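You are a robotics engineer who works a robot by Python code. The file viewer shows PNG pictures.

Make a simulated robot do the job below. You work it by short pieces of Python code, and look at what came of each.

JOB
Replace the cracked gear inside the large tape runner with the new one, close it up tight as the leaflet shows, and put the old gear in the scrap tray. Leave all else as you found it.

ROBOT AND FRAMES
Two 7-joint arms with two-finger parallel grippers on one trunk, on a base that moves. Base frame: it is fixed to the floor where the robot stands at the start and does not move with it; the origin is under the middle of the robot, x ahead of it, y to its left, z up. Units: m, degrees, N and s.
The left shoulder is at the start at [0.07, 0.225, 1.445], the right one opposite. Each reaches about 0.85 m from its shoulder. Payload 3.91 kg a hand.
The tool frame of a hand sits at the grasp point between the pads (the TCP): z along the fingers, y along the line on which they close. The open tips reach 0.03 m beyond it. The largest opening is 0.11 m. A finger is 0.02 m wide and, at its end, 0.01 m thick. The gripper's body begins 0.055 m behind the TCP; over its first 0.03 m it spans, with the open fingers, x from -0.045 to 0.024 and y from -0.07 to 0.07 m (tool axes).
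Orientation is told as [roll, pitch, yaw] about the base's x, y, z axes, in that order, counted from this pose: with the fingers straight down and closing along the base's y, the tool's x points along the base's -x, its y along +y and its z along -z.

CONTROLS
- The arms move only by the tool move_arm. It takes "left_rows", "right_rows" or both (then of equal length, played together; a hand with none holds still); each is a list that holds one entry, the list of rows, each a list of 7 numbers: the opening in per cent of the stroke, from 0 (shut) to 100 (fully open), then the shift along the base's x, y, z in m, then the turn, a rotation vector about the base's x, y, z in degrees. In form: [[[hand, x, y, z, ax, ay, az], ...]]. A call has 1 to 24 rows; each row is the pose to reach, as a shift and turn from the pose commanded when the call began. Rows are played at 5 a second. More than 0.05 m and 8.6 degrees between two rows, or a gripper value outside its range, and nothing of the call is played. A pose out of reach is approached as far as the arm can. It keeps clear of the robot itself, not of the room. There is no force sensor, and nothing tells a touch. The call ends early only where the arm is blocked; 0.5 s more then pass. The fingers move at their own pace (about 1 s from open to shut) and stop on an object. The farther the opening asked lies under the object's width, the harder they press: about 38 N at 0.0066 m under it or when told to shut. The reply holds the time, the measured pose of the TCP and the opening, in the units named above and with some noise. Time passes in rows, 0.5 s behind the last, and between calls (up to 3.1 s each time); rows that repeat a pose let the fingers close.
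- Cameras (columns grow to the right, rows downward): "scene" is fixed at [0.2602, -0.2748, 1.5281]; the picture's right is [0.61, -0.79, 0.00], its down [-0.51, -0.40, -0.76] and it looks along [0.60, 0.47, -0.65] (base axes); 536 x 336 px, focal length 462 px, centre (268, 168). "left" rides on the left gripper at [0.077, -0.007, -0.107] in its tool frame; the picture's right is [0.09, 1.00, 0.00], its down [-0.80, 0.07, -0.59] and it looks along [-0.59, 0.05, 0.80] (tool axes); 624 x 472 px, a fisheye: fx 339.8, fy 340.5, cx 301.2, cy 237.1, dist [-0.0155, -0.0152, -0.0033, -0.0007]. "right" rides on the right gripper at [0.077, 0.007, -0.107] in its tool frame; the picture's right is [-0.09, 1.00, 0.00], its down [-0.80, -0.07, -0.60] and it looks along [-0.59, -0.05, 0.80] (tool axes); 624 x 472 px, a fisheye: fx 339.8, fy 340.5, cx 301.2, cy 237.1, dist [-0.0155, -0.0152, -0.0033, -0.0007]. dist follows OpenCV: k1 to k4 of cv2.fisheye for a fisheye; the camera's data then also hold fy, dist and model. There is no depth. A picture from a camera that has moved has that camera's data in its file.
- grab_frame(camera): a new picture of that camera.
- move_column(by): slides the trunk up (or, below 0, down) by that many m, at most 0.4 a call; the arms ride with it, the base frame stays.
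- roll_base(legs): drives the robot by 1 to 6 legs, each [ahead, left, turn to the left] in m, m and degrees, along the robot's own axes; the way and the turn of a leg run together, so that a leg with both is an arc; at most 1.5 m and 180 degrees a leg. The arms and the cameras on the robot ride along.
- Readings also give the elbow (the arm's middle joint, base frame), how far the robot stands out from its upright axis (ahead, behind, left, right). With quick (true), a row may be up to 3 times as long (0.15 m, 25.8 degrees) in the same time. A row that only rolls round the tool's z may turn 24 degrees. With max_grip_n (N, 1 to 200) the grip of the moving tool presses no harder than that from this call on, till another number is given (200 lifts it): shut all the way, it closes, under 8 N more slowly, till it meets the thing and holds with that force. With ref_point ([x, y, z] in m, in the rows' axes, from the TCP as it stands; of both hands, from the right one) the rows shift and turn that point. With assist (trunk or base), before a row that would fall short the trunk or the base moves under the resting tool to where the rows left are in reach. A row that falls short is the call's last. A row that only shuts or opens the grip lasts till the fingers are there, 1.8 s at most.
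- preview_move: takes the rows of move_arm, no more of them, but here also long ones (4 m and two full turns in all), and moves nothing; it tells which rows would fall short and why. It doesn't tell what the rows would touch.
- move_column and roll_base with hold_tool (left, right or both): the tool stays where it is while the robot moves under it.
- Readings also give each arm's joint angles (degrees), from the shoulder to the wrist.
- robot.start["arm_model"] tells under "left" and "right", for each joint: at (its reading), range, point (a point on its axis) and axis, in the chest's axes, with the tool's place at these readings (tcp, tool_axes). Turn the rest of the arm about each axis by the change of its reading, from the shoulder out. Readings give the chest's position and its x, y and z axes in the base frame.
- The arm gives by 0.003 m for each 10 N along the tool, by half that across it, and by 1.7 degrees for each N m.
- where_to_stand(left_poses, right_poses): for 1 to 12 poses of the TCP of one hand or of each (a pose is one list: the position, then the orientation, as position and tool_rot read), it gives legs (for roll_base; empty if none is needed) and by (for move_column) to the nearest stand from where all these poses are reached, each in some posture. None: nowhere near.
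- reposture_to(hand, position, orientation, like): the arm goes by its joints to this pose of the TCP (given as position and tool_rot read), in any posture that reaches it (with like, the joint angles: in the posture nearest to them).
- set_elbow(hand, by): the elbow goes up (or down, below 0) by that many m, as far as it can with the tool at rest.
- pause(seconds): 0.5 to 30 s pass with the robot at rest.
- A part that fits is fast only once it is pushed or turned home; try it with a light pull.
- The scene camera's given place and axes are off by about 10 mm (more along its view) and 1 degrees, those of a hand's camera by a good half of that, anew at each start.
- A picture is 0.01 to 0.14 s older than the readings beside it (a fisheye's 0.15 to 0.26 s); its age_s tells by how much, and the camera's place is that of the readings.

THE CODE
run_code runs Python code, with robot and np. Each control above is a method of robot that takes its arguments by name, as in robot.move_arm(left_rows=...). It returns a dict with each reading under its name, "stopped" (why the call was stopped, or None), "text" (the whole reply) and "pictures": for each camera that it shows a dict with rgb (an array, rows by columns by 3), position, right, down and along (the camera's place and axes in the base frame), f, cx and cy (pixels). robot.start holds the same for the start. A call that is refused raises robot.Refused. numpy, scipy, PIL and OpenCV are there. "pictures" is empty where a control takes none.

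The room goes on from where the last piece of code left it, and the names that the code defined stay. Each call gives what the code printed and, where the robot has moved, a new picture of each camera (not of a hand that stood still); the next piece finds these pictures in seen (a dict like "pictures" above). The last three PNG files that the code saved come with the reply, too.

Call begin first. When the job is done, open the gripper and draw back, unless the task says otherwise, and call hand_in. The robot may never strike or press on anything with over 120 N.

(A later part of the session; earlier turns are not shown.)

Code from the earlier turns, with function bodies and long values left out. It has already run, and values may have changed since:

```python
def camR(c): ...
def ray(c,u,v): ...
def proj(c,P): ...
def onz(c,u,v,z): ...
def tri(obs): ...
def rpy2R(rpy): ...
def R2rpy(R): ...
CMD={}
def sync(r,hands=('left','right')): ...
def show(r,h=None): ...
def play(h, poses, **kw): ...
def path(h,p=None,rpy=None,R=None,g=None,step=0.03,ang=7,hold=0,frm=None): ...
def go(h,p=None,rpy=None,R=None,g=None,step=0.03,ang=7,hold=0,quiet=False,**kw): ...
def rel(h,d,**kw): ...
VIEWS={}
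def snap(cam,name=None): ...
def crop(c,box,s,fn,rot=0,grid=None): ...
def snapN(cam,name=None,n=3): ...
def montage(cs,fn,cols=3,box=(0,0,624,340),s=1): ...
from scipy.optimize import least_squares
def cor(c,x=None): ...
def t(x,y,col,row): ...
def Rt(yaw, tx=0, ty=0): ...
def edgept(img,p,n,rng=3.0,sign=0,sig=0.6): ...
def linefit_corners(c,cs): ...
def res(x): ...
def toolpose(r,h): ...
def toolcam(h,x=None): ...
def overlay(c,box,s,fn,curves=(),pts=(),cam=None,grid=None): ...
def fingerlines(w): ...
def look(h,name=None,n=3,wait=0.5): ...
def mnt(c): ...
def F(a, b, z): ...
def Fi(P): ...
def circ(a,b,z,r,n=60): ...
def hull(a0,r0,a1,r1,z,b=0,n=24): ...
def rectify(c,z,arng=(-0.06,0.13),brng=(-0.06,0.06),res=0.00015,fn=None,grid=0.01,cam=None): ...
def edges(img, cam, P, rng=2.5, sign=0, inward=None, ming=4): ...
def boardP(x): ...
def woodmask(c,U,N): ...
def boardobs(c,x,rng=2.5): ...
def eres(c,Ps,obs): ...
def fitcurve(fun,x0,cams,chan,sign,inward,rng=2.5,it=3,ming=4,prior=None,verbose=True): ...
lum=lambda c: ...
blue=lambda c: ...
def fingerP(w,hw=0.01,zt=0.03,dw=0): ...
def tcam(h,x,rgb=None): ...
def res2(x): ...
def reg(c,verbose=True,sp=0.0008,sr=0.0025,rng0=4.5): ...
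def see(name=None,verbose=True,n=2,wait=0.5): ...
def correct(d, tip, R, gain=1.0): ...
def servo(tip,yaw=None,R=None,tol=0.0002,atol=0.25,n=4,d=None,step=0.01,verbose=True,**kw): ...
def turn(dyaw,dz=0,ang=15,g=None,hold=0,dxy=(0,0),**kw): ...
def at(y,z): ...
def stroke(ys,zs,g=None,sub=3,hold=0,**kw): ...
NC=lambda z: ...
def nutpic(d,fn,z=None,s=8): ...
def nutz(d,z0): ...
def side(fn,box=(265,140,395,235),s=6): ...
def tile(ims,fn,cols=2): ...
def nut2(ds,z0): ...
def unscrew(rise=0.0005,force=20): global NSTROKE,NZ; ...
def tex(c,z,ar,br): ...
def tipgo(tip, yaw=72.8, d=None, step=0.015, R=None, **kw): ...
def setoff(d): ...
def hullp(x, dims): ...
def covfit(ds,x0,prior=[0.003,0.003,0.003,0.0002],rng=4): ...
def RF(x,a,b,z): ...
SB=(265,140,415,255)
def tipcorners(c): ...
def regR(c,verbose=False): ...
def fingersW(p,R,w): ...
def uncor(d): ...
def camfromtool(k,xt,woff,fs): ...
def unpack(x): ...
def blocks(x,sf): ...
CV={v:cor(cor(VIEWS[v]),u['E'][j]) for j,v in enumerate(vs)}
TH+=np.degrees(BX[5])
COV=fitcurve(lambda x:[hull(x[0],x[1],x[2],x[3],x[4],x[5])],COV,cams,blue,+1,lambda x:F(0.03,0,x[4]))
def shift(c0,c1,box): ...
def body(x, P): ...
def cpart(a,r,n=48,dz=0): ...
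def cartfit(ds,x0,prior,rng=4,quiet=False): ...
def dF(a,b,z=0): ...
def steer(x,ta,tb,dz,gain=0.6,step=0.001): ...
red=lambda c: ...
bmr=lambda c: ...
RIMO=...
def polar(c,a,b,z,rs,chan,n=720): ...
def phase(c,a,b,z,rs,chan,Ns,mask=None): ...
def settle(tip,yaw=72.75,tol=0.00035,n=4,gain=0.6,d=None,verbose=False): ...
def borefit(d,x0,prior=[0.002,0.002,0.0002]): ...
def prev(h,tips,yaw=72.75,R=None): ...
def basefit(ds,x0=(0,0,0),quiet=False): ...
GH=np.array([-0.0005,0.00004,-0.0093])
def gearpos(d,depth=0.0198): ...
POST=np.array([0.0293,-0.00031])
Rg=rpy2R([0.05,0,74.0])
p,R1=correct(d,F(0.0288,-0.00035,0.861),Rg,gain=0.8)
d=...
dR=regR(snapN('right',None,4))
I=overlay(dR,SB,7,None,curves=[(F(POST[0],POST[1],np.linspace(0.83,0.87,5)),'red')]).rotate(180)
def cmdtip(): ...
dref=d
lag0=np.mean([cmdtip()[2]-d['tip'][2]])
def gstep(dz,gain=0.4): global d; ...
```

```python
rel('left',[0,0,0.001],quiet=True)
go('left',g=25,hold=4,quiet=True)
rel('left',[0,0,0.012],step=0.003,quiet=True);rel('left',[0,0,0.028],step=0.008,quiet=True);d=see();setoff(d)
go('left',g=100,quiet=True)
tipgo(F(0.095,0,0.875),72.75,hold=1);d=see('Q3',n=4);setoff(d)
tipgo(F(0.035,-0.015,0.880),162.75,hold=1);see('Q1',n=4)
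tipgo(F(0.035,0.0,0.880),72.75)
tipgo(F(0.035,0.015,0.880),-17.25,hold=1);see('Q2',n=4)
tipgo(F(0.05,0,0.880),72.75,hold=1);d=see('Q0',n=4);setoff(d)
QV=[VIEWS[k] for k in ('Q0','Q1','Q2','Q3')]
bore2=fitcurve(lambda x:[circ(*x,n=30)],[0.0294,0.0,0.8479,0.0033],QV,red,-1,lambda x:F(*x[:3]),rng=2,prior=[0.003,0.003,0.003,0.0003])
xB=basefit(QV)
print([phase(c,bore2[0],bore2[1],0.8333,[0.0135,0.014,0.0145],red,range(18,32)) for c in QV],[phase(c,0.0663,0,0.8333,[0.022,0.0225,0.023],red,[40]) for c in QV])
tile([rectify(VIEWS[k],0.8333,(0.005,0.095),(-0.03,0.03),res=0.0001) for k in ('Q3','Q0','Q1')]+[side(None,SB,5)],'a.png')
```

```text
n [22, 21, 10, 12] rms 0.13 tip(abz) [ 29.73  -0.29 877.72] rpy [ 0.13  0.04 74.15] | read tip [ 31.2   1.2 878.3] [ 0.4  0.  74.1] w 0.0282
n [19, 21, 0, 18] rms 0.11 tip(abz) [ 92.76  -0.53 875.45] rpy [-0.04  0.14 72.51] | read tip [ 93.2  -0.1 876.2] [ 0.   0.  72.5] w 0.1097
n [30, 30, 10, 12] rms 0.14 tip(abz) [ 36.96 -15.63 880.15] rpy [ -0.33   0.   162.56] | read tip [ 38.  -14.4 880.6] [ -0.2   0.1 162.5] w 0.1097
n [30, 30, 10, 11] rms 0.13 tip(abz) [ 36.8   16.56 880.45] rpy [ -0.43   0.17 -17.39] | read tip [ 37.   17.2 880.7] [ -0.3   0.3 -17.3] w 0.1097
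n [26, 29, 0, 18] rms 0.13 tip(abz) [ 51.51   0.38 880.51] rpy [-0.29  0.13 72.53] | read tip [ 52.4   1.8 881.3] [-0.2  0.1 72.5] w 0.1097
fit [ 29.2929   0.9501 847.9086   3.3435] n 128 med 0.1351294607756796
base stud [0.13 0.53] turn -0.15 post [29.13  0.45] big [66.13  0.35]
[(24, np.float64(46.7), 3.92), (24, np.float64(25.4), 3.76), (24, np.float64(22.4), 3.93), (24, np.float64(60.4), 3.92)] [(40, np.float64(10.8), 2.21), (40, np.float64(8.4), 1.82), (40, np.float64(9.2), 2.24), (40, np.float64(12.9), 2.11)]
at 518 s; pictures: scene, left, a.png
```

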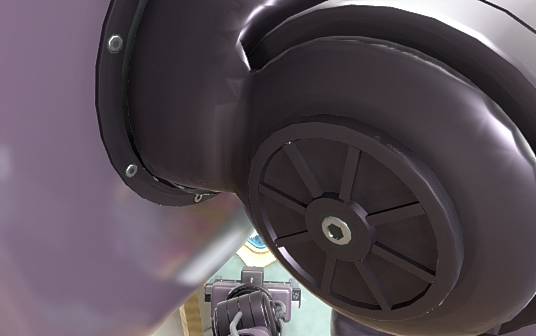

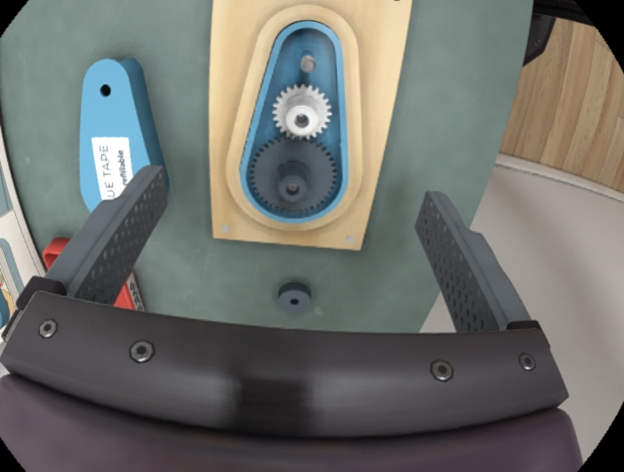

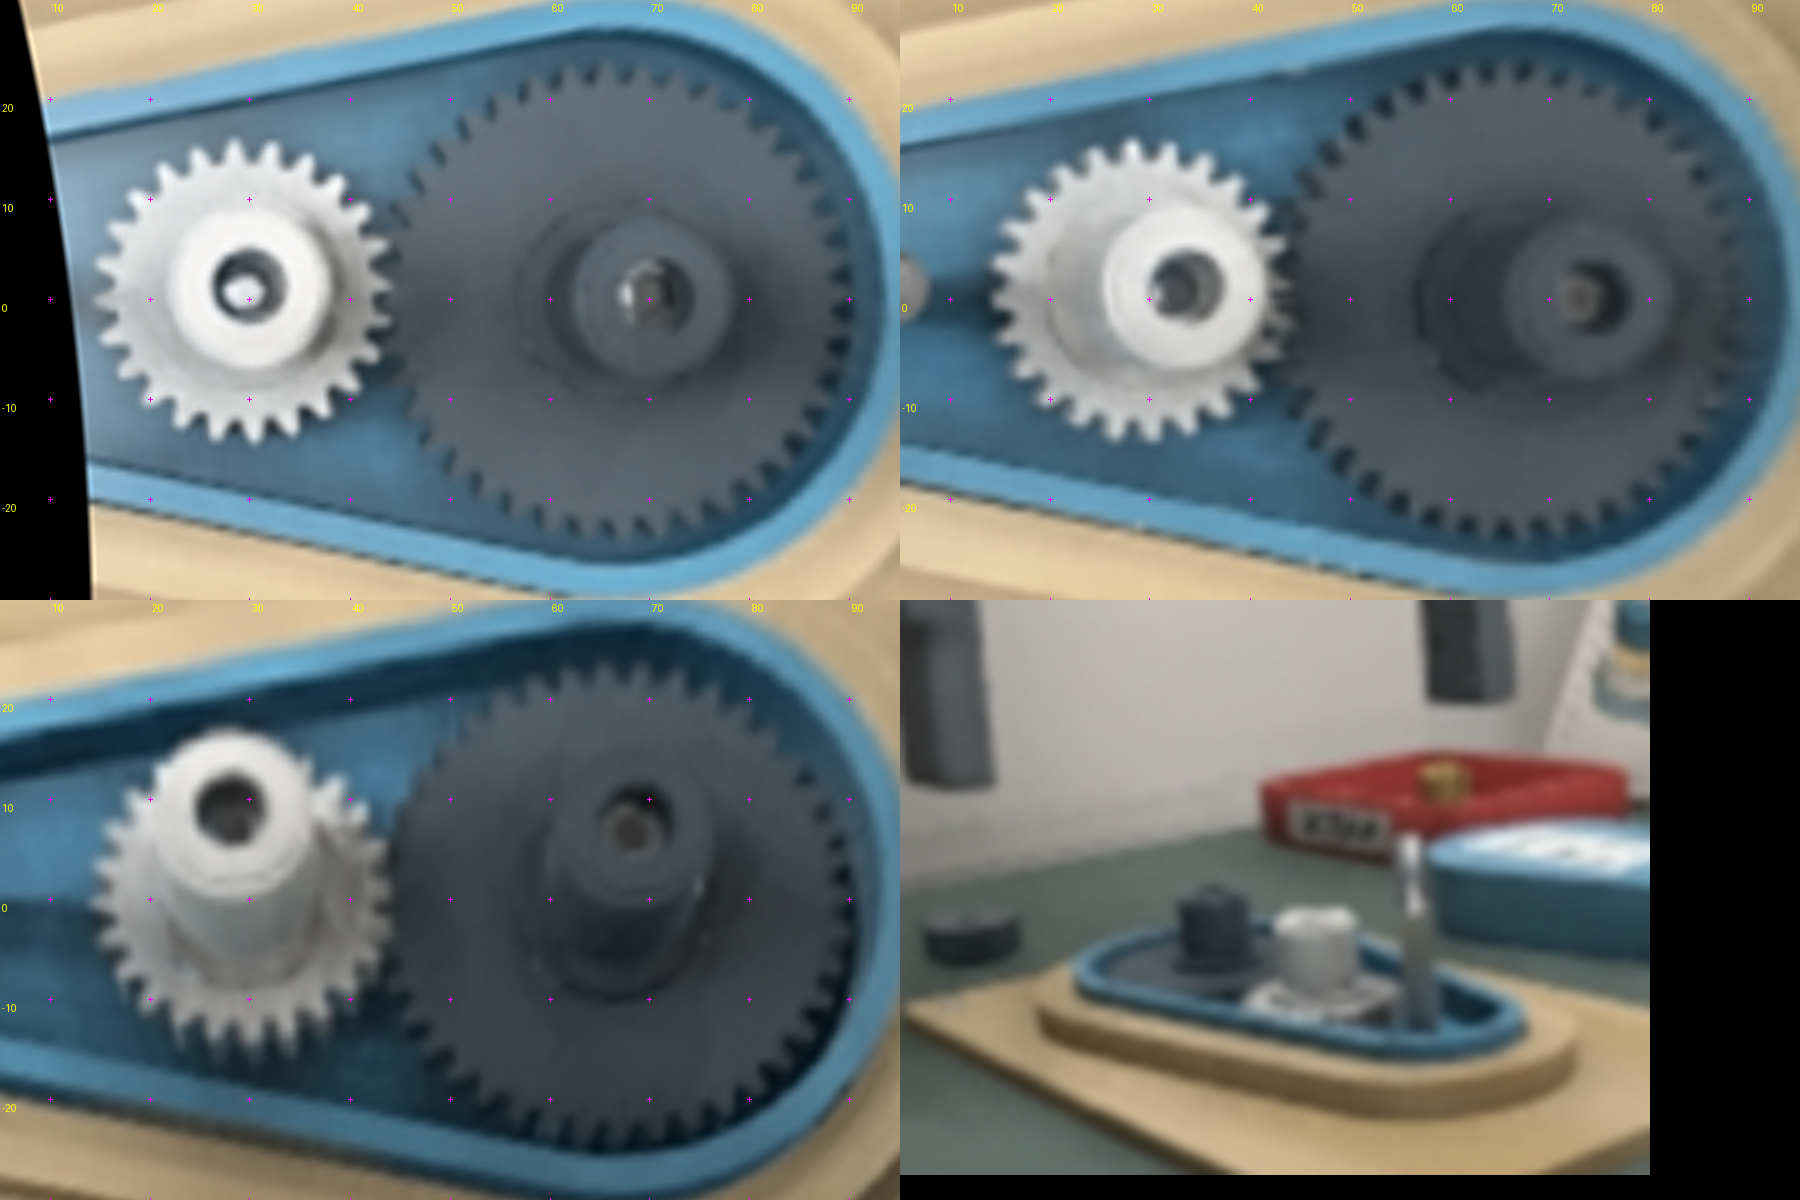

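```python
go('left',g=64,quiet=True)
tipgo(F(-0.103,-0.0755,0.88),71.9,step=0.015)
tipgo(F(-0.103,-0.0755,0.85),71.9,step=0.008,hold=1);d=see();setoff(d)
xk=cartfit([d],[-0.164,-0.0748,-0.0013,0.8325],[0.003,0.003,0.003,0.002],rng=6)
xk=cartfit([d],xk,[0.003,0.003,0.003,0.002])
yawk=TH+np.degrees(xk[2]*10)
tipgo(body(xk,[0.0605,0,-0.0097]),yawk,step=0.004,hold=1);d=see();setoff(d)
xk=cartfit([d],xk,[0.003,0.003,0.003,0.002])
print('err',(Fi(body(xk,[0.0605,0,-0.0098]))-Fi(d['tip']))*1000,TH+np.degrees(xk[2]*10))
```

```text
n [11, 3, 4, 0] rms 0.16 tip(abz) [-102.49  -74.44  849.16] rpy [-0.31  0.29 71.5 ] | read tip [-102.5  -73.9  850.6] [-0.2  0.2 71.5] w 0.0703
cart a,b,z [-164.78  -75.21  832.13] turn/tilt [-0.75] n 102 med 0.11
cart a,b,z [-164.77  -75.21  832.12] turn/tilt [-0.76] n 102 med 0.12
n [5, 3, 0, 0] rms 0.14 tip(abz) [-105.71  -76.78  822.53] rpy [-0.29  0.32 71.47] | read tip [-104.1  -75.6  822.3] [-0.2  0.2 71.5] w 0.0703
cart a,b,z [-166.3   -75.11  832.09] turn/tilt [-0.8] n 101 med 0.12
err [-0.0997  0.8326 -0.2395] 71.95063571217537
at 529 s; pictures: scene, left
```

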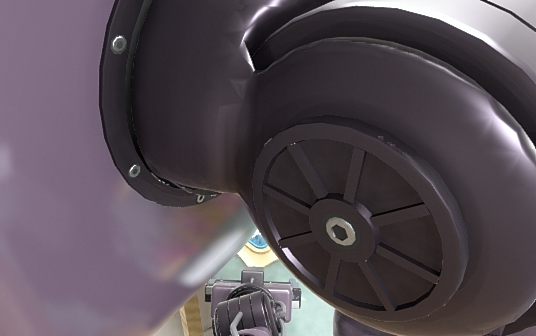

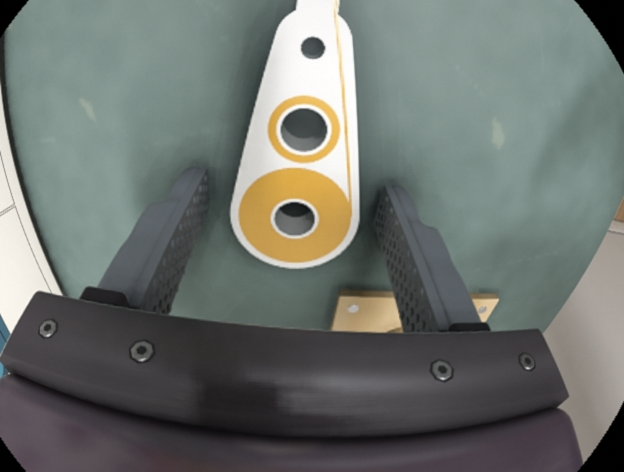

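```python
p,R1=correct(d,body(xk,[0.0605,0,-0.0098]),rpy2R([0,0.1,71.9]),gain=0.7);go('left',p,R=R1,quiet=True,hold=1);d=see()
xk=cartfit([d],xk,[0.003,0.003,0.003,0.002]);print('err',(Fi(body(xk,[0.0605,0,-0.0098]))-Fi(d['tip']))*1000)
go('left',g=0,hold=5,max_grip_n=15,quiet=True);d=see('cart_regrip');xk=cartfit([d],xk,[0.003,0.003,0.003,0.002]);dg=d
rel('left',[0,0,0.012],step=0.003,quiet=True);rel('left',[0,0,0.055],step=0.008,quiet=True);d=see();setoff(d)
print(shift(dg,d,(290,30,335,65)),shift(dg,d,(260,190,330,250)))
turn_in_hand=np.degrees(xk[2]*10)-(R2rpy(dg['vR'])[2]-TH);print(turn_in_hand)
yawk=TH-0.2-turn_in_hand
tipgo(F(0.0605,0.0003,0.889),yawk,step=0.015,hold=1);d=see();setoff(d)
x=cartfit([d],[0,0.0004,-0.0003,0.899,0,0],[0.003,0.003,0.003,0.002,0.002,0.002],rng=6)
tile([side(None,SB,5),crop(d,(220,10,390,280),3,None)],'a.png')
```

```text
n [5, 3, 0, 0] rms 0.13 tip(abz) [-104.19  -76.31  822.32] rpy [-0.25  0.35 72.08] | read tip [-103.6  -74.9  822.8] [-0.2  0.2 72. ] w 0.0703
cart a,b,z [-164.9   -75.48  832.35] turn/tilt [-0.7] n 101 med 0.13
err [-0.2149  0.0955  0.2268]
n [5, 4, 0, 0] rms 0.46 tip(abz) [-105.82  -76.5   822.7 ] rpy [-0.11 -0.28 72.15] | read tip [-104.   -75.2  824.4] [ 0.1 -0.3 71.9] w 0.0508
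cart a,b,z [-166.54  -75.54  832.8 ] turn/tilt [-0.9] n 101 med 0.11
n [14, 9, 7, 0] rms 0.15 tip(abz) [-103.36  -75.96  888.28] rpy [-0.01 -0.26 72.06] | read tip [-102.7  -74.9  890.3] [ 0.1 -0.3 71.9] w 0.0508
[0.06 0.21 0.98] [0.   0.18 0.95]
-0.297592694962031
n [19, 21, 0, 0] rms 0.11 tip(abz) [ 60.21   0.25 891.85] rpy [-0.42  0.26 72.56] | read tip [ 60.9   0.8 892.5] [-0.3  0.2 72.5] w 0.0508
cart a,b,z [ -0.47   0.8  902.66] turn/tilt [-0.45 -0.61 -0.26] n 104 med 0.12
at 541 s; pictures: scene, left, a.png
```

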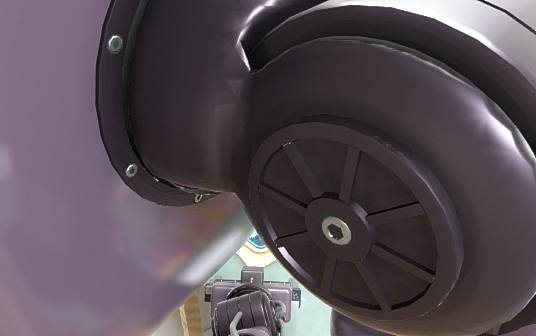

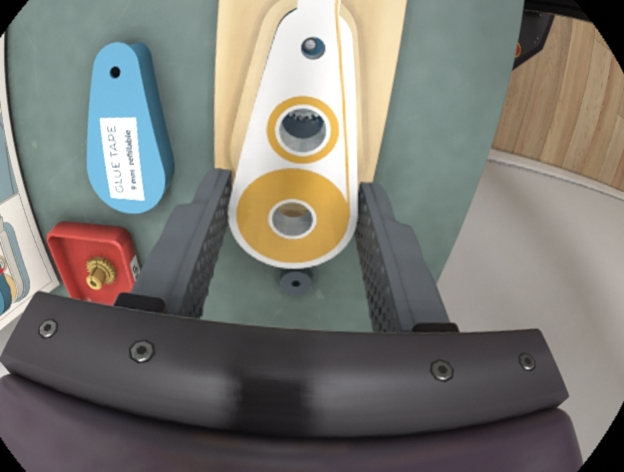

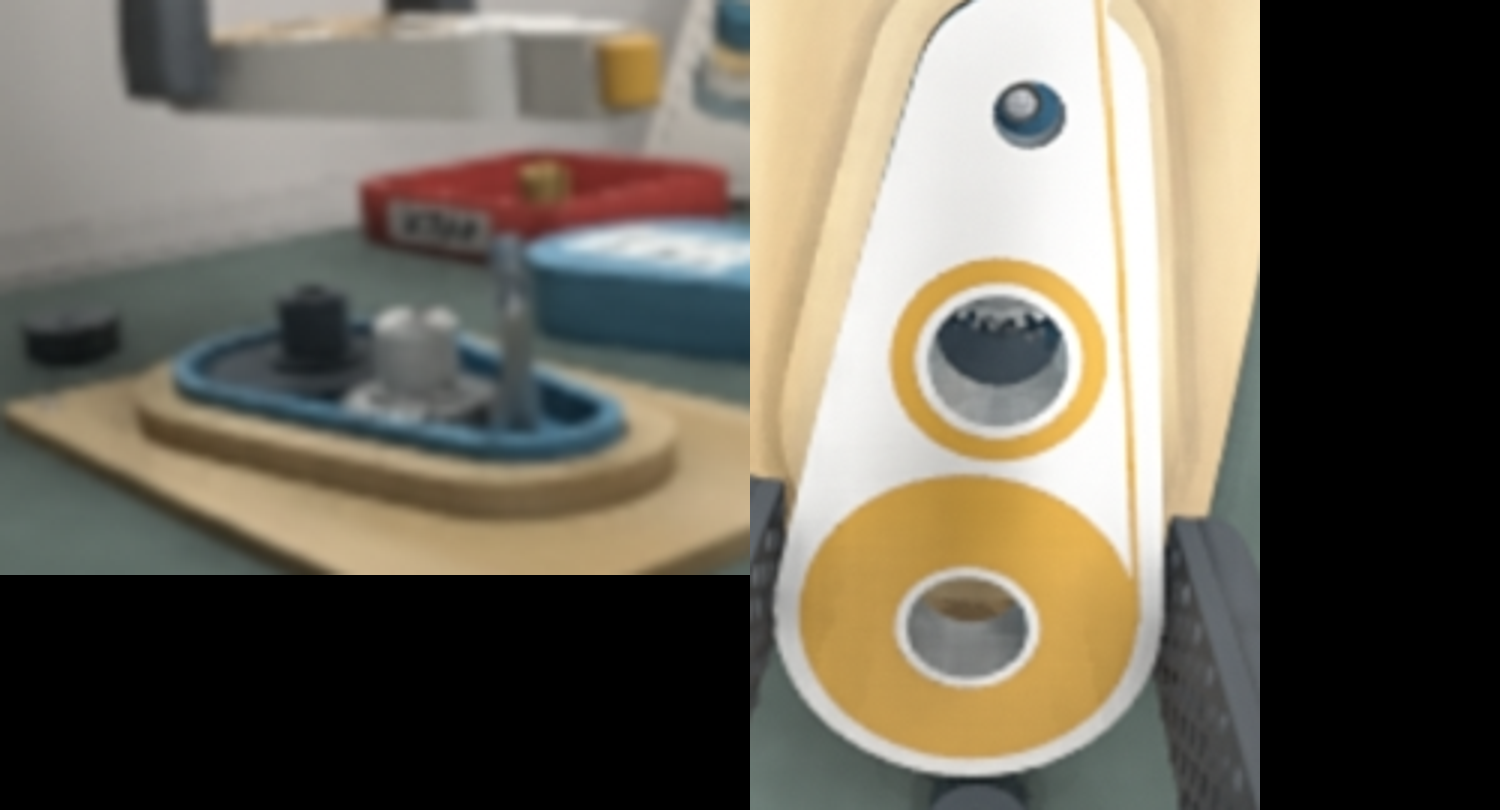

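```python
Rk=rpy2R([0,-0.2,72.8])
p,R1=correct(d,F(0.0607,0.0003,0.878),Rk,gain=0.9);go('left',p,R=R1,step=0.004,quiet=True,hold=1);d=see()
x=cartfit([d],x+[0,0,0,d['tip'][2]+0.0102-x[3],0,0],[0.003,0.003,0.003,0.002,0.002,0.002],rng=5)
setoff(d);rel('left',[0,0,0.8725-d['tip'][2]],step=0.002,quiet=True,hold=1);d=see(n=4)
x=cartfit([d],x+[0,0,0,d['tip'][2]+0.0102-x[3],0,0],[0.003,0.003,0.003,0.002,0.002,0.002],rng=5)
def holepic(d,x,s=14):
    u,v=proj(d,body(x,[0,0,0]))
    return overlay(d,(u-22,v-22,u+22,v+22),s,None,curves=[(body(x,cpart(0,0.00374)),'red'),(body(x,cpart(0,0.00374,dz=-0.013)),'orange'),(circ(xB[0],xB[1],0.8645,0.003),'lime')])
tile([side(None,SB,5),holepic(d,x)],'a.png')
```

```text
n [18, 20, 0, 2] rms 0.12 tip(abz) [ 60.05   0.3  878.11] rpy [-0.15 -0.2  72.93] | read tip [ 59.8   1.3 879.3] [ 0.  -0.3 72.8] w 0.0508
cart a,b,z [ -0.71   0.4  888.43] turn/tilt [-0.07 -0.15 -0.06] n 104 med 0.12
n [18, 19, 0, 3] rms 0.10 tip(abz) [ 59.69   0.06 872.98] rpy [-0.12 -0.22 72.91] | read tip [ 58.8   0.6 873.2] [ 0.  -0.3 72.8] w 0.0508
cart a,b,z [ -1.08   0.17 883.29] turn/tilt [-0.09 -0.13 -0.04] n 104 med 0.12
at 544 s; pictures: scene, left, a.png
```

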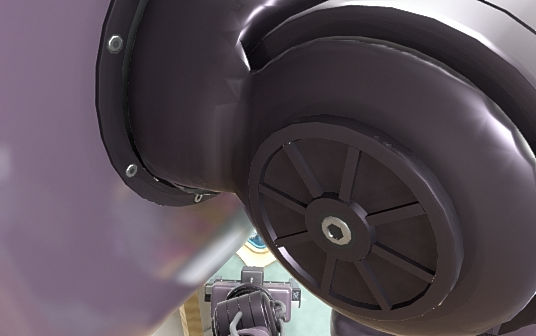

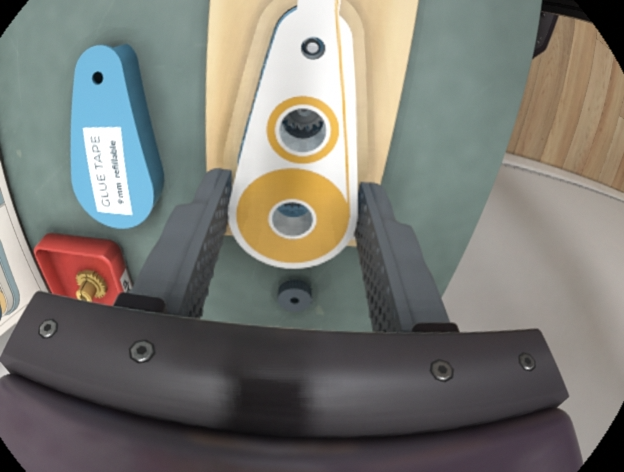

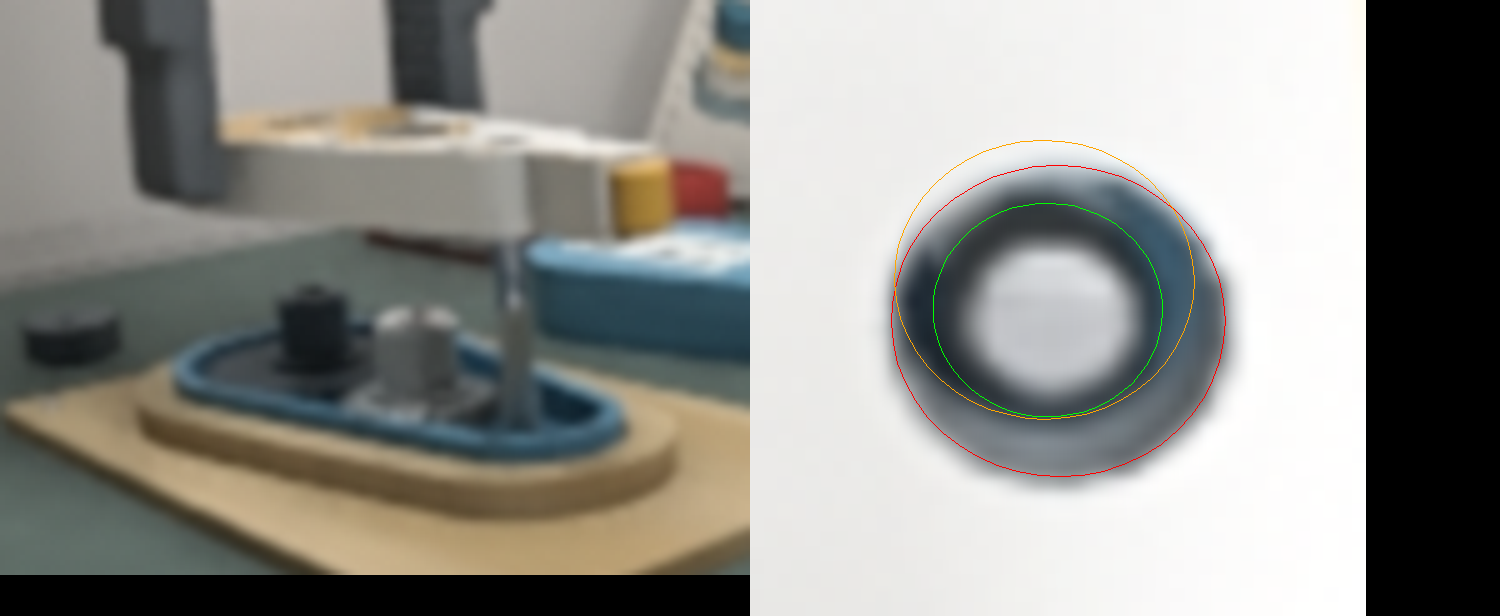

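```python
KP=[0.003,0.003,0.003,0.002,0.001,0.001]
def kstep(dz,ta,tb,gain=0.5,tturn=None):
    global d,x
    p0,R0_=CMD['left'];e=np.array([ta-x[0],tb-x[1]])
    rel('left',dF(gain*e[0],gain*e[1],-dz),quiet=True,step=0.001);dp=d;d=see(verbose=False)
    x=cartfit([d],x+np.r_[Fi(d['tip'])-Fi(dp['tip']),0,0,0][[0,1,3,2,4,5]],KP,quiet=True)
    lag=d['tip'][2]-cmdtip()[2]+lag0
    print('hole',np.round(x[:2]*1000,2),'big',np.round(Fi(body(x,[0.066,0,0]))*1000,2),'turn/tilt',np.round(np.degrees(np.r_[x[2],x[4:]]*10),2),'tipz %.2f lag %.2f'%(d['tip'][2]*1000,lag*1000),shift(dref,d,(262,150,345,180)))
    return lag
dref=d;lag0=cmdtip()[2]-d['tip'][2];print(lag0)
kstep(0,0.0002,0.0005,gain=0.7)
kstep(0.001,0.0002,0.0005)
for i in range(10):
    if d['tip'][2]<0.8555: break
    if kstep(0.002,0.0002,0.0005,gain=0.4)>0.0018: print('stop');break
tile([side(None,SB,5),crop(d,(220,10,390,280),3,None)],'a.png')
```

```text
-7.217238691226147e-05
hole [-1.2   0.83] big [ 64.8    0.72 882.3 ] turn/tilt [-0.1  -0.01 -0.04] tipz 872.21 lag -0.78 [0.05 0.   1.  ]
hole [0.43 0.69] big [ 66.43   0.56 881.7 ] turn/tilt [-0.11 -0.28 -0.07] tipz 871.53 lag -0.45 [ 0.05 -0.03  1.  ]
hole [0.03 0.52] big [ 66.03   0.35 879.34] turn/tilt [-0.15 -0.19 -0.06] tipz 869.16 lag -0.82 [ 0.02 -0.    1.  ]
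hole [ 0.38 -0.03] big [ 66.38  -0.16 877.85] turn/tilt [-0.11 -0.13 -0.04] tipz 867.70 lag -0.28 [ 0.03 -0.01  1.  ]
hole [ 0.11 -0.12] big [ 66.11  -0.3  875.  ] turn/tilt [-0.16 -0.1  -0.08] tipz 864.81 lag -1.17 [ 0.02 -0.03  1.  ]
hole [0.62 0.52] big [ 66.62   0.38 873.87] turn/tilt [-0.12 -0.02 -0.  ] tipz 863.82 lag -0.16 [0.03 0.01 1.  ]
hole [-0.52  0.87] big [ 65.48   0.74 871.21] turn/tilt [-0.12 -0.    0.03] tipz 861.03 lag -0.95 [ 0.04 -0.01  1.  ]
hole [0.13 0.54] big [ 66.13   0.43 869.47] turn/tilt [-0.09 -0.23 -0.09] tipz 859.30 lag -0.68 [ 0.04 -0.03  1.  ]
hole [0.04 0.32] big [ 66.04   0.19 867.57] turn/tilt [-0.11 -0.06 -0.11] tipz 857.38 lag -0.60 [ 0.03 -0.02  1.  ]
hole [0.58 0.42] big [ 66.58   0.29 865.  ] turn/tilt [-0.11 -0.2   0.02] tipz 854.79 lag -1.19 [ 0.06 -0.01  1.  ]
at 557 s; pictures: scene, left, a.png
```

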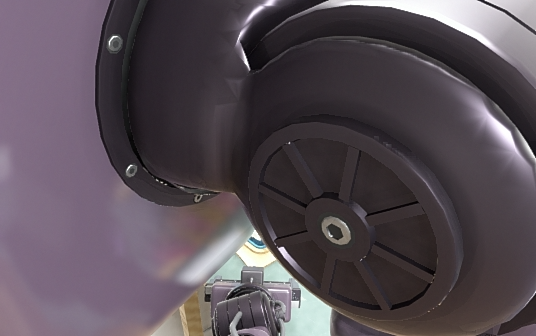

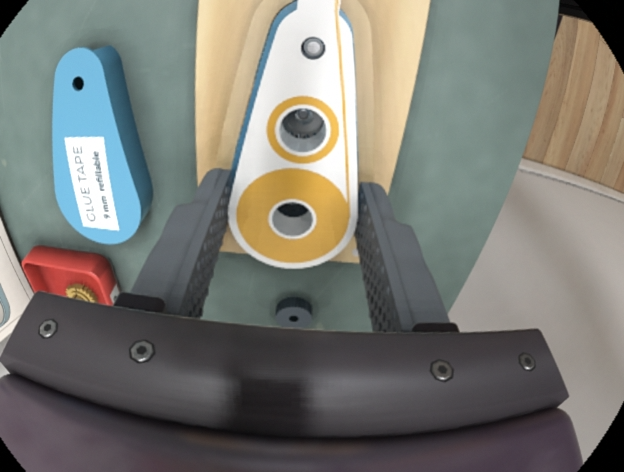

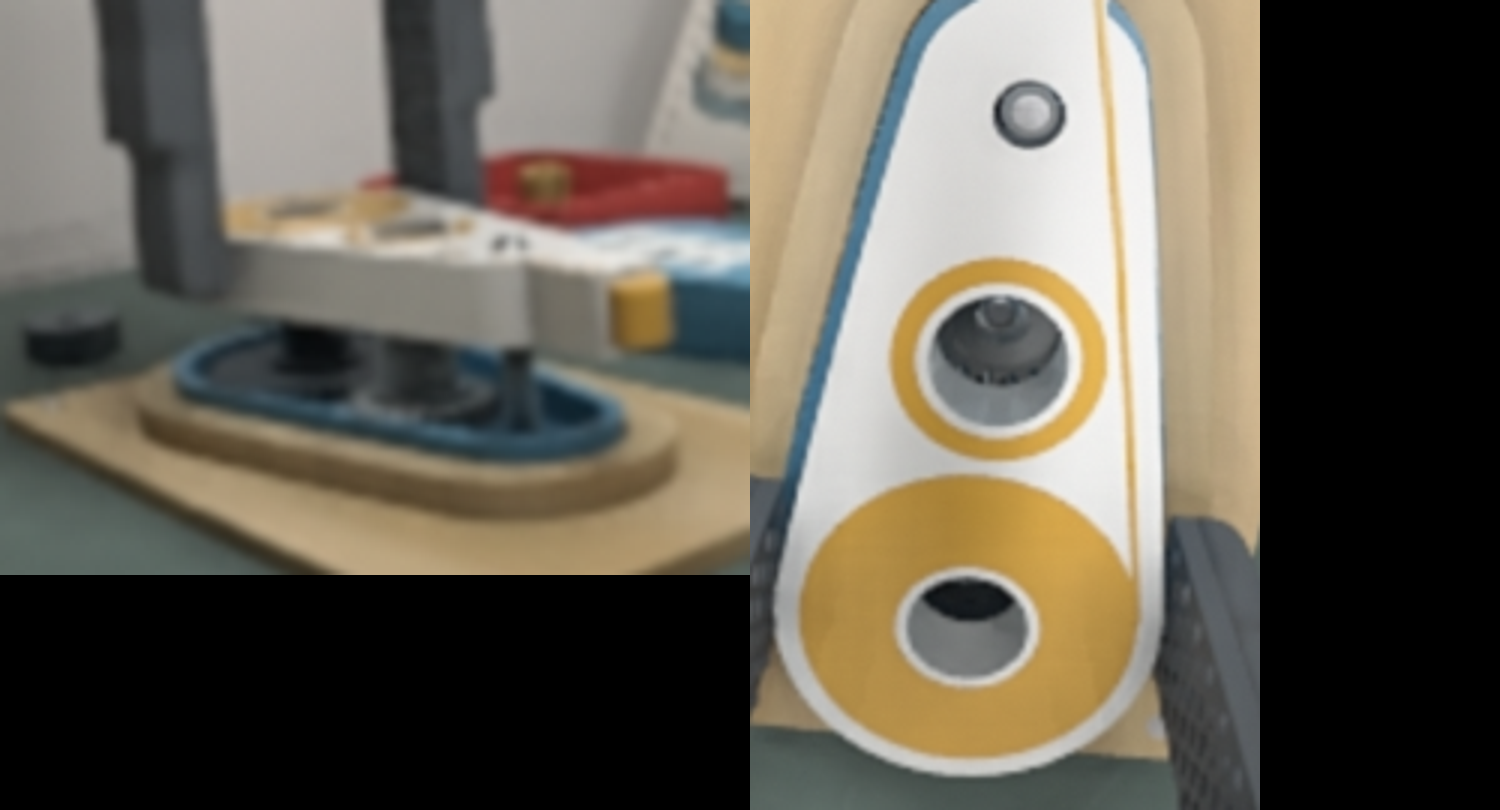

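```python
lag0-=-0.0007
for i in range(14):
    if kstep(0.0015,0.0002,0.0005,gain=0.35)>0.0017: print('stop');break
tile([side(None,SB,5),crop(d,(220,10,390,280),3,None)],'a.png')
```

```text
hole [0.77 0.23] big [ 66.77   0.13 863.79] turn/tilt [-0.08 -0.08 -0.08] tipz 853.56 lag -0.22 [ 0.03 -0.04  1.  ]
hole [-0.18  0.75] big [ 65.82   0.6  862.12] turn/tilt [-0.13 -0.14 -0.04] tipz 851.91 lag -0.38 [ 0.03 -0.01  1.  ]
hole [0.56 0.63] big [ 66.56   0.48 861.42] turn/tilt [-0.14 -0.07 -0.11] tipz 851.21 lag 0.43 [ 0.03 -0.04  1.  ]
hole [0.24 0.84] big [ 66.24   0.69 859.73] turn/tilt [-0.13 -0.17 -0.07] tipz 849.52 lag 0.24 [ 0.06 -0.04  1.  ]
hole [0.21 0.45] big [ 66.21   0.32 858.27] turn/tilt [-0.11 -0.09 -0.1 ] tipz 848.06 lag 0.28 [ 0.06 -0.05  1.  ]
hole [0.36 1.33] big [ 66.36   1.21 856.78] turn/tilt [-0.1  -0.11 -0.11] tipz 846.56 lag 0.28 [ 0.1  -0.04  1.  ]
hole [0.52 0.75] big [ 66.52   0.63 855.3 ] turn/tilt [-0.11 -0.14  0.01] tipz 845.11 lag 0.32 [ 0.11 -0.03  1.  ]
hole [0.65 0.54] big [ 66.65   0.45 853.94] turn/tilt [-0.08 -0.08  0.04] tipz 843.78 lag 0.50 [ 0.07 -0.04  1.  ]
hole [-0.04  0.29] big [ 65.96   0.12 852.32] turn/tilt [-0.15 -0.12 -0.03] tipz 842.12 lag 0.34 [ 0.1  -0.02  1.  ]
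hole [0.69 1.13] big [ 66.69   0.98 850.3 ] turn/tilt [-0.12 -0.15 -0.01] tipz 840.09 lag -0.19 [ 0.13 -0.02  0.99]
hole [-0.06 -0.37] big [ 65.94  -0.52 849.45] turn/tilt [-0.13 -0.21 -0.04] tipz 839.27 lag 0.49 [0.12 0.06 0.99]
hole [-0.09 -0.38] big [ 65.91  -0.53 849.44] turn/tilt [-0.13 -0.2  -0.12] tipz 839.26 lag 1.98 [0.13 0.12 0.99]
stop
at 571 s; pictures: scene, left, a.png
```

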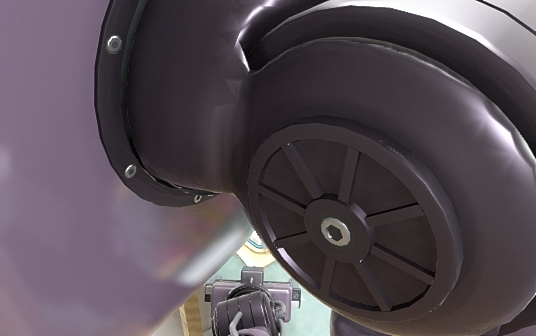

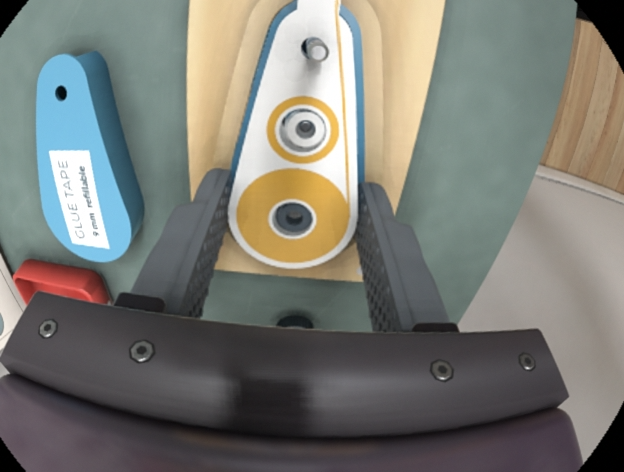

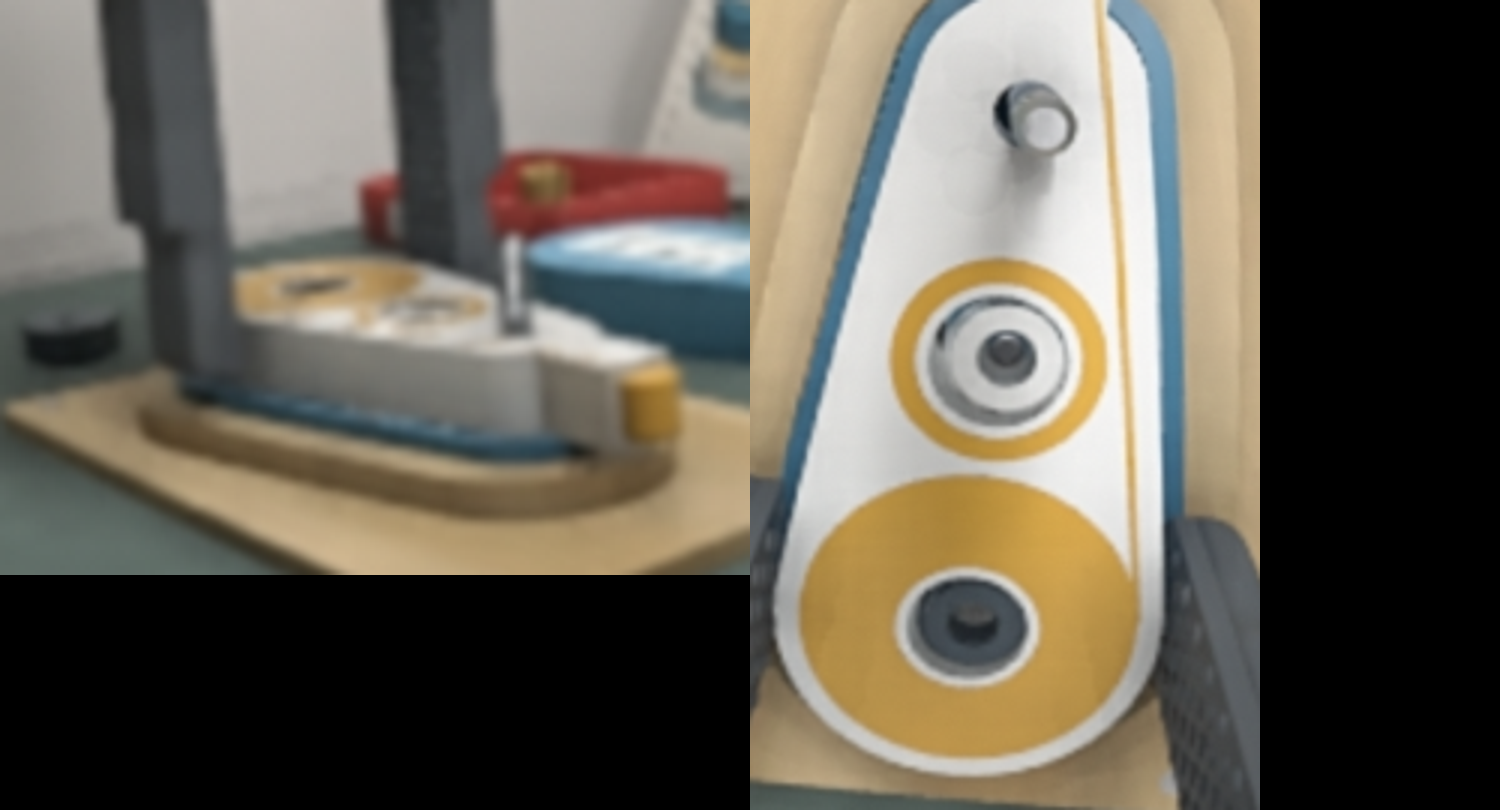

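```python
kstep(-0.002,0.0002,0.0003,gain=0.3)
def rimfit(d):
    x=fitcurve(lambda x:[hullp([x[0],x[1],x[2],RIMO[4]],[-0.002,RIMO[1],0.066,RIMO[3]])],xB,d,bmr,+1,lambda x:F(0.03,0,RIMO[4]),rng=2.5,prior=[0.001,0.002,0.002],verbose=False,ming=8)
    print('base',np.round(x[:2]*1000,2),'turn',round(np.degrees(x[2]*10),2),'big',np.round((x[:2]+0.066*np.array([1,x[2]*10]))*1000,2));return x
rimfit(QV);xr=rimfit([d])
for i in range(3):
    if abs(x[1]-xr[1])<0.0003: break
    kstep(0,xr[0],xr[1],gain=0.6);xr=rimfit([d])
go('left',g=64,hold=4,quiet=True);d=see();xk=cartfit([d],x,KP);xr=rimfit([d])
rel('left',[0,0,0.045],step=0.008,quiet=True);d=see('K5',n=4);setoff(d);xk=cartfit([d],xk,KP);xr=rimfit([d])
tile([side(None,SB,5),crop(d,(220,0,390,250),3,None)],'a.png')
```

```text
hole [-0.1  -0.13] big [ 65.9   -0.29 849.34] turn/tilt [-0.14 -0.3  -0.09] tipz 839.14 lag -0.14 [0.21 0.21 0.99]
base [0.22 0.58] turn -0.16 big [66.22  0.39]
base [0.08 0.6 ] turn -0.31 big [66.08  0.25]
hole [-0.02  0.69] big [ 65.98   0.54 849.35] turn/tilt [-0.13 -0.29 -0.03] tipz 839.23 lag -0.05 [0.21 0.23 0.98]
base [0.13 0.59] turn -0.25 big [66.13  0.31]
n [13, 19, 0, 18] rms 0.11 tip(abz) [ 60.55   0.85 838.79] rpy [ 0.03 -0.28 72.89] | read tip [ 61.    1.8 839.4] [ 0.1 -0.2 72.8] w 0.0703
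cart a,b,z [ -0.19   0.73 849.93] turn/tilt [-0.15 -0.2   0.08] n 104 med 0.12
base [-0.12  0.57] turn -0.29 big [65.88  0.24]
n [18, 27, 0, 18] rms 0.12 tip(abz) [ 61.14   1.5  883.34] rpy [-0.02 -0.13 72.9 ] | read tip [ 61.5   2.2 884.7] [ 0.1 -0.2 72.8] w 0.0703
cart a,b,z [  0.21   0.81 849.86] turn/tilt [-0.15 -0.37 -0.03] n 104 med 0.07
base [0.33 0.64] turn -0.26 big [66.33  0.33]
at 577 s; pictures: scene, left, a.png
```

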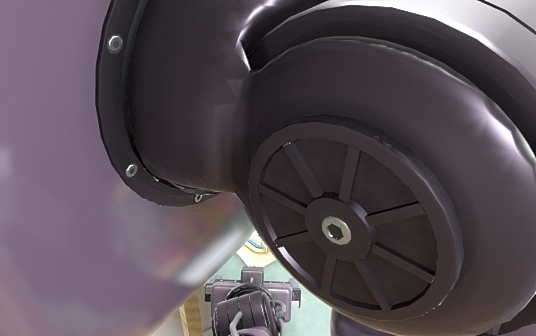

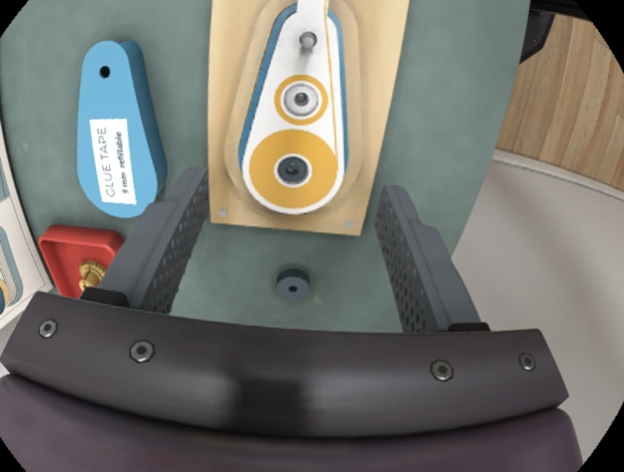

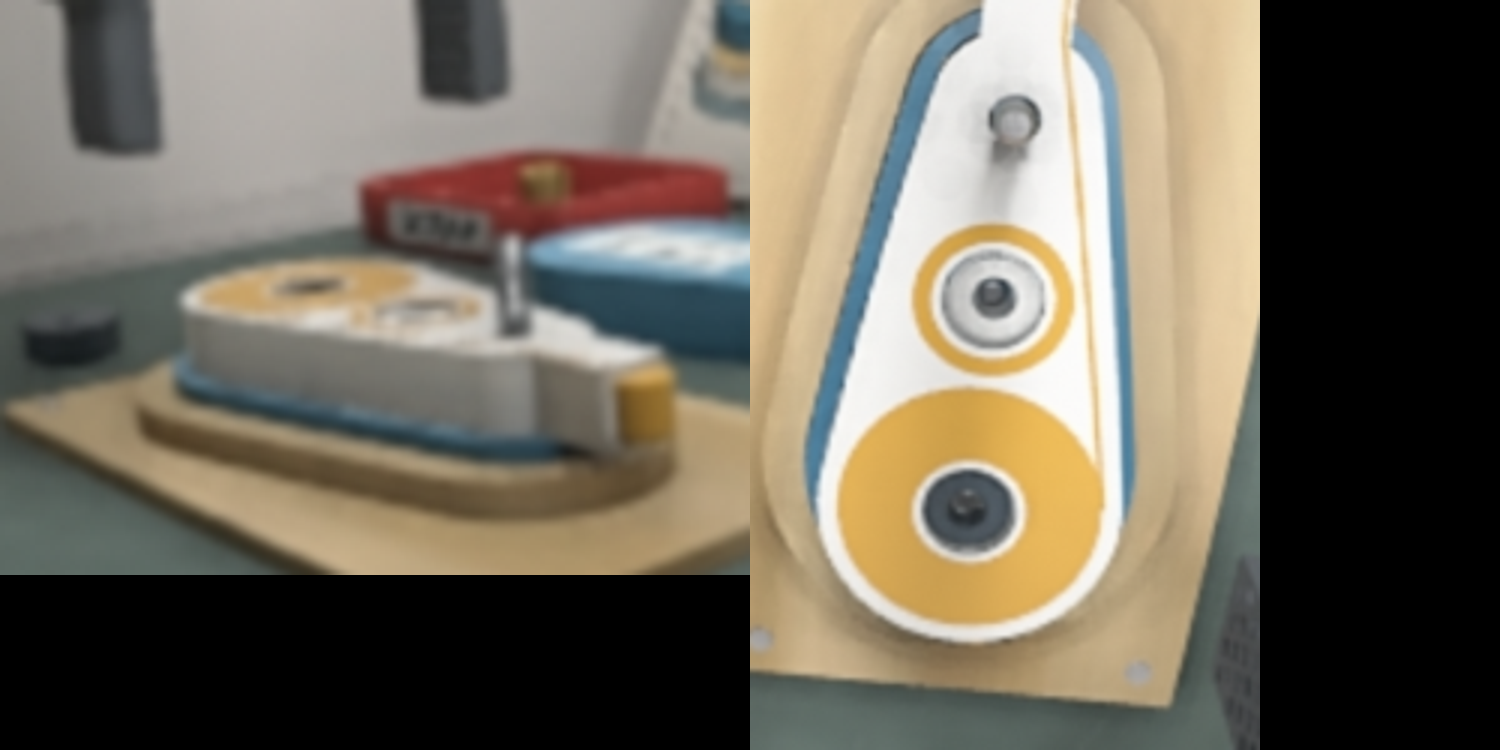

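```python
def lab():
    s=np.linspace(0.08,0.92,16);a0,a1,w=0.0279,0.0842,0.01313;z=0*s
    return [np.c_[a0+(a1-a0)*s,z-w,z],np.c_[a0+(a1-a0)*s,z+w,z],np.c_[z+a0,-w+2*w*s,z],np.c_[z+a1,-w+2*w*s,z]]
HULLC=Fi(hull(-0.002,COV[1],0.066,COV[3],0.0))
def covfit2(ds,x0,prior,rng=4,quiet=False):
    x=np.array(x0,float);xi=x.copy();Ps=lab()+[cpart(0,0.0037,n=24)]
    for k in range(3):
        obs=[[edges(red(c),c,body(x,P),rng if k==0 else 2,+1,body(x,[0.056,0,0]),8) for P in Ps[:4]]+[edges(blue(c),c,body(x,Ps[4]),min(rng,3) if k==0 else 1.5,-1,body(x,[0,0,0]),8)] for c in ds]
        s=least_squares(lambda x:np.concatenate([eres(c,[body(x,P) for P in Ps],o)/0.3 for c,o in zip(ds,obs)]+[(x-xi)/np.array(prior)]),x,x_scale=0.001,loss='cauchy');x=s.x
    if not quiet: print('cover a,b,z',np.round(x[[0,1,3]]*1000,2),'turn/tilt',np.round(np.degrees(np.r_[x[2],x[4:]]*10),2),'n',len(s.fun),'med %.2f'%(np.median(np.abs(s.fun))*0.3))
    return x
print('original');covfit2(list(CV.values()),[0,0.00016,0,0.8542,0,0],KP)
go('left',g=70,quiet=True)
tipgo(F(0.0785,-0.1085,0.88),71.5,step=0.015)
tipgo(F(0.0785,-0.1085,0.848),71.5,step=0.008,hold=1);d=see();setoff(d)
xc=covfit2([d],[0.0172,-0.1072,-0.0021,0.8367],[0.003,0.003,0.003,0.002],rng=6)
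yawc=TH+np.degrees(xc[2]*10)
tipgo(body(xc,[0.061,0,-0.0135]),yawc,step=0.004,hold=1);d=see();setoff(d)
xc=covfit2([d],xc,[0.003,0.003,0.003,0.002])
print('err',(Fi(body(xc,[0.061,0,-0.0135]))-Fi(d['tip']))*1000,TH+np.degrees(xc[2]*10))
```

```text
original
cover a,b,z [ -0.1    0.21 854.21] turn/tilt [-0.04  0.05 -0.11] n 751 med 0.12
n [17, 15, 0, 11] rms 0.11 tip(abz) [  79.8  -109.12  848.7 ] rpy [-0.57 -0.02 71.4 ] | read tip [  79.5 -107.8  850.5] [-0.4  0.  71.3] w 0.0774
cover a,b,z [  17.72 -106.91  837.14] turn/tilt [-1.1] n 93 med 0.13
n [17, 2, 0, 10] rms 0.27 tip(abz) [  77.22 -108.05  824.04] rpy [-0.5   0.1  71.35] | read tip [  77.  -105.3  824.5] [-0.4  0.  71.3] w 0.0774
cover a,b,z [  17.45 -107.09  837.19] turn/tilt [-1.14] n 93 med 0.13
err [ 1.2166 -0.2539 -0.3484] 71.60933289529915
at 584 s; pictures: scene, left
```

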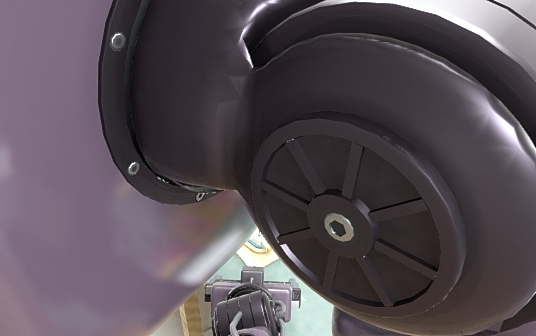

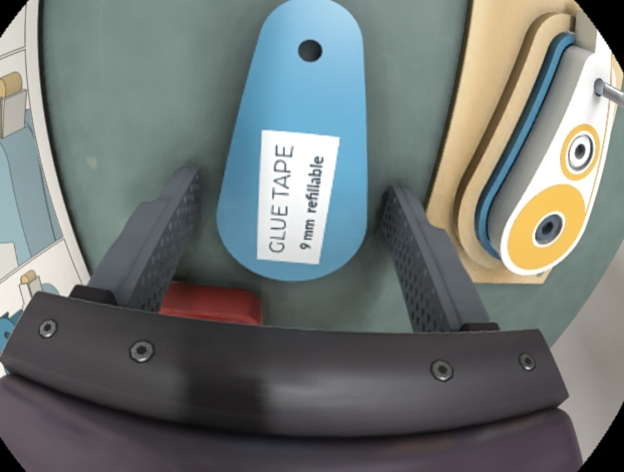

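```python
p,R1=correct(d,body(xc,[0.061,0,-0.0135]),rpy2R([0,0,71.6]),gain=0.7);go('left',p,R=R1,quiet=True,hold=1);d=see()
xc=covfit2([d],xc,[0.003,0.003,0.003,0.002]);print('err',(Fi(body(xc,[0.061,0,-0.0135]))-Fi(d['tip']))*1000)
go('left',g=0,hold=5,max_grip_n=15,quiet=True);d=see('cov_regrip');xc=covfit2([d],xc,[0.003,0.003,0.003,0.002]);dg=d
rel('left',[0,0,0.012],step=0.003,quiet=True);rel('left',[0,0,0.055],step=0.008,quiet=True);d=see();setoff(d)
print(shift(dg,d,(290,30,335,65)),shift(dg,d,(250,200,340,270)))
rg=R2rpy(dg['vR']);yawc=TH-0.2-(np.degrees(xc[2]*10)-(rg[2]-TH));print(yawc)
Rc=rpy2R([0,rg[1],yawc])
tipgo(F(0.0612,0.0004,0.889),R=Rc,step=0.015,hold=1);d=see();setoff(d)
x=covfit2([d],np.r_[Fi(d['tip'])[:2]-[0.061,0],-0.0003,d['tip'][2]+0.0135,0,0],KP,rng=6)
tile([side(None,SB,5),crop(d,(220,0,390,280),3,None)],'a.png')
```

```text
n [17, 2, 0, 10] rms 0.14 tip(abz) [  77.94 -108.37  823.26] rpy [-0.03 -0.13 71.38] | read tip [  79.6 -106.8  824.1] [ 0.1 -0.2 71.3] w 0.0774
cover a,b,z [  17.37 -107.21  837.46] turn/tilt [-1.12] n 93 med 0.12
err [ 0.4137 -0.035   0.7038]
n [19, 2, 0, 14] rms 0.25 tip(abz) [  78.31 -108.87  823.42] rpy [-0.06  0.18 71.5 ] | read tip [  78.3 -107.   824.4] [ 0.  -0.1 71.3] w 0.0588
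cover a,b,z [  17.93 -107.51  837.5 ] turn/tilt [-1.32] n 93 med 0.13
n [22, 28, 0, 15] rms 0.10 tip(abz) [  78.91 -108.46  890.26] rpy [-0.12  0.08 71.5 ] | read tip [  78.1 -108.3  890.2] [ 0.   0.  71.3] w 0.0588
[-0.13  0.31  0.93] [ 0. -0.  1.]
72.61699182191757
n [19, 20, 0, 0] rms 0.10 tip(abz) [ 60.2    1.15 889.45] rpy [-0.48  0.37 72.43] | read tip [ 60.    2.5 889.6] [-0.4  0.4 72.4] w 0.0588
cover a,b,z [ -0.12   1.7  904.01] turn/tilt [-0.44 -0.43 -0.58] n 91 med 0.13
at 595 s; pictures: scene, left, a.png
```

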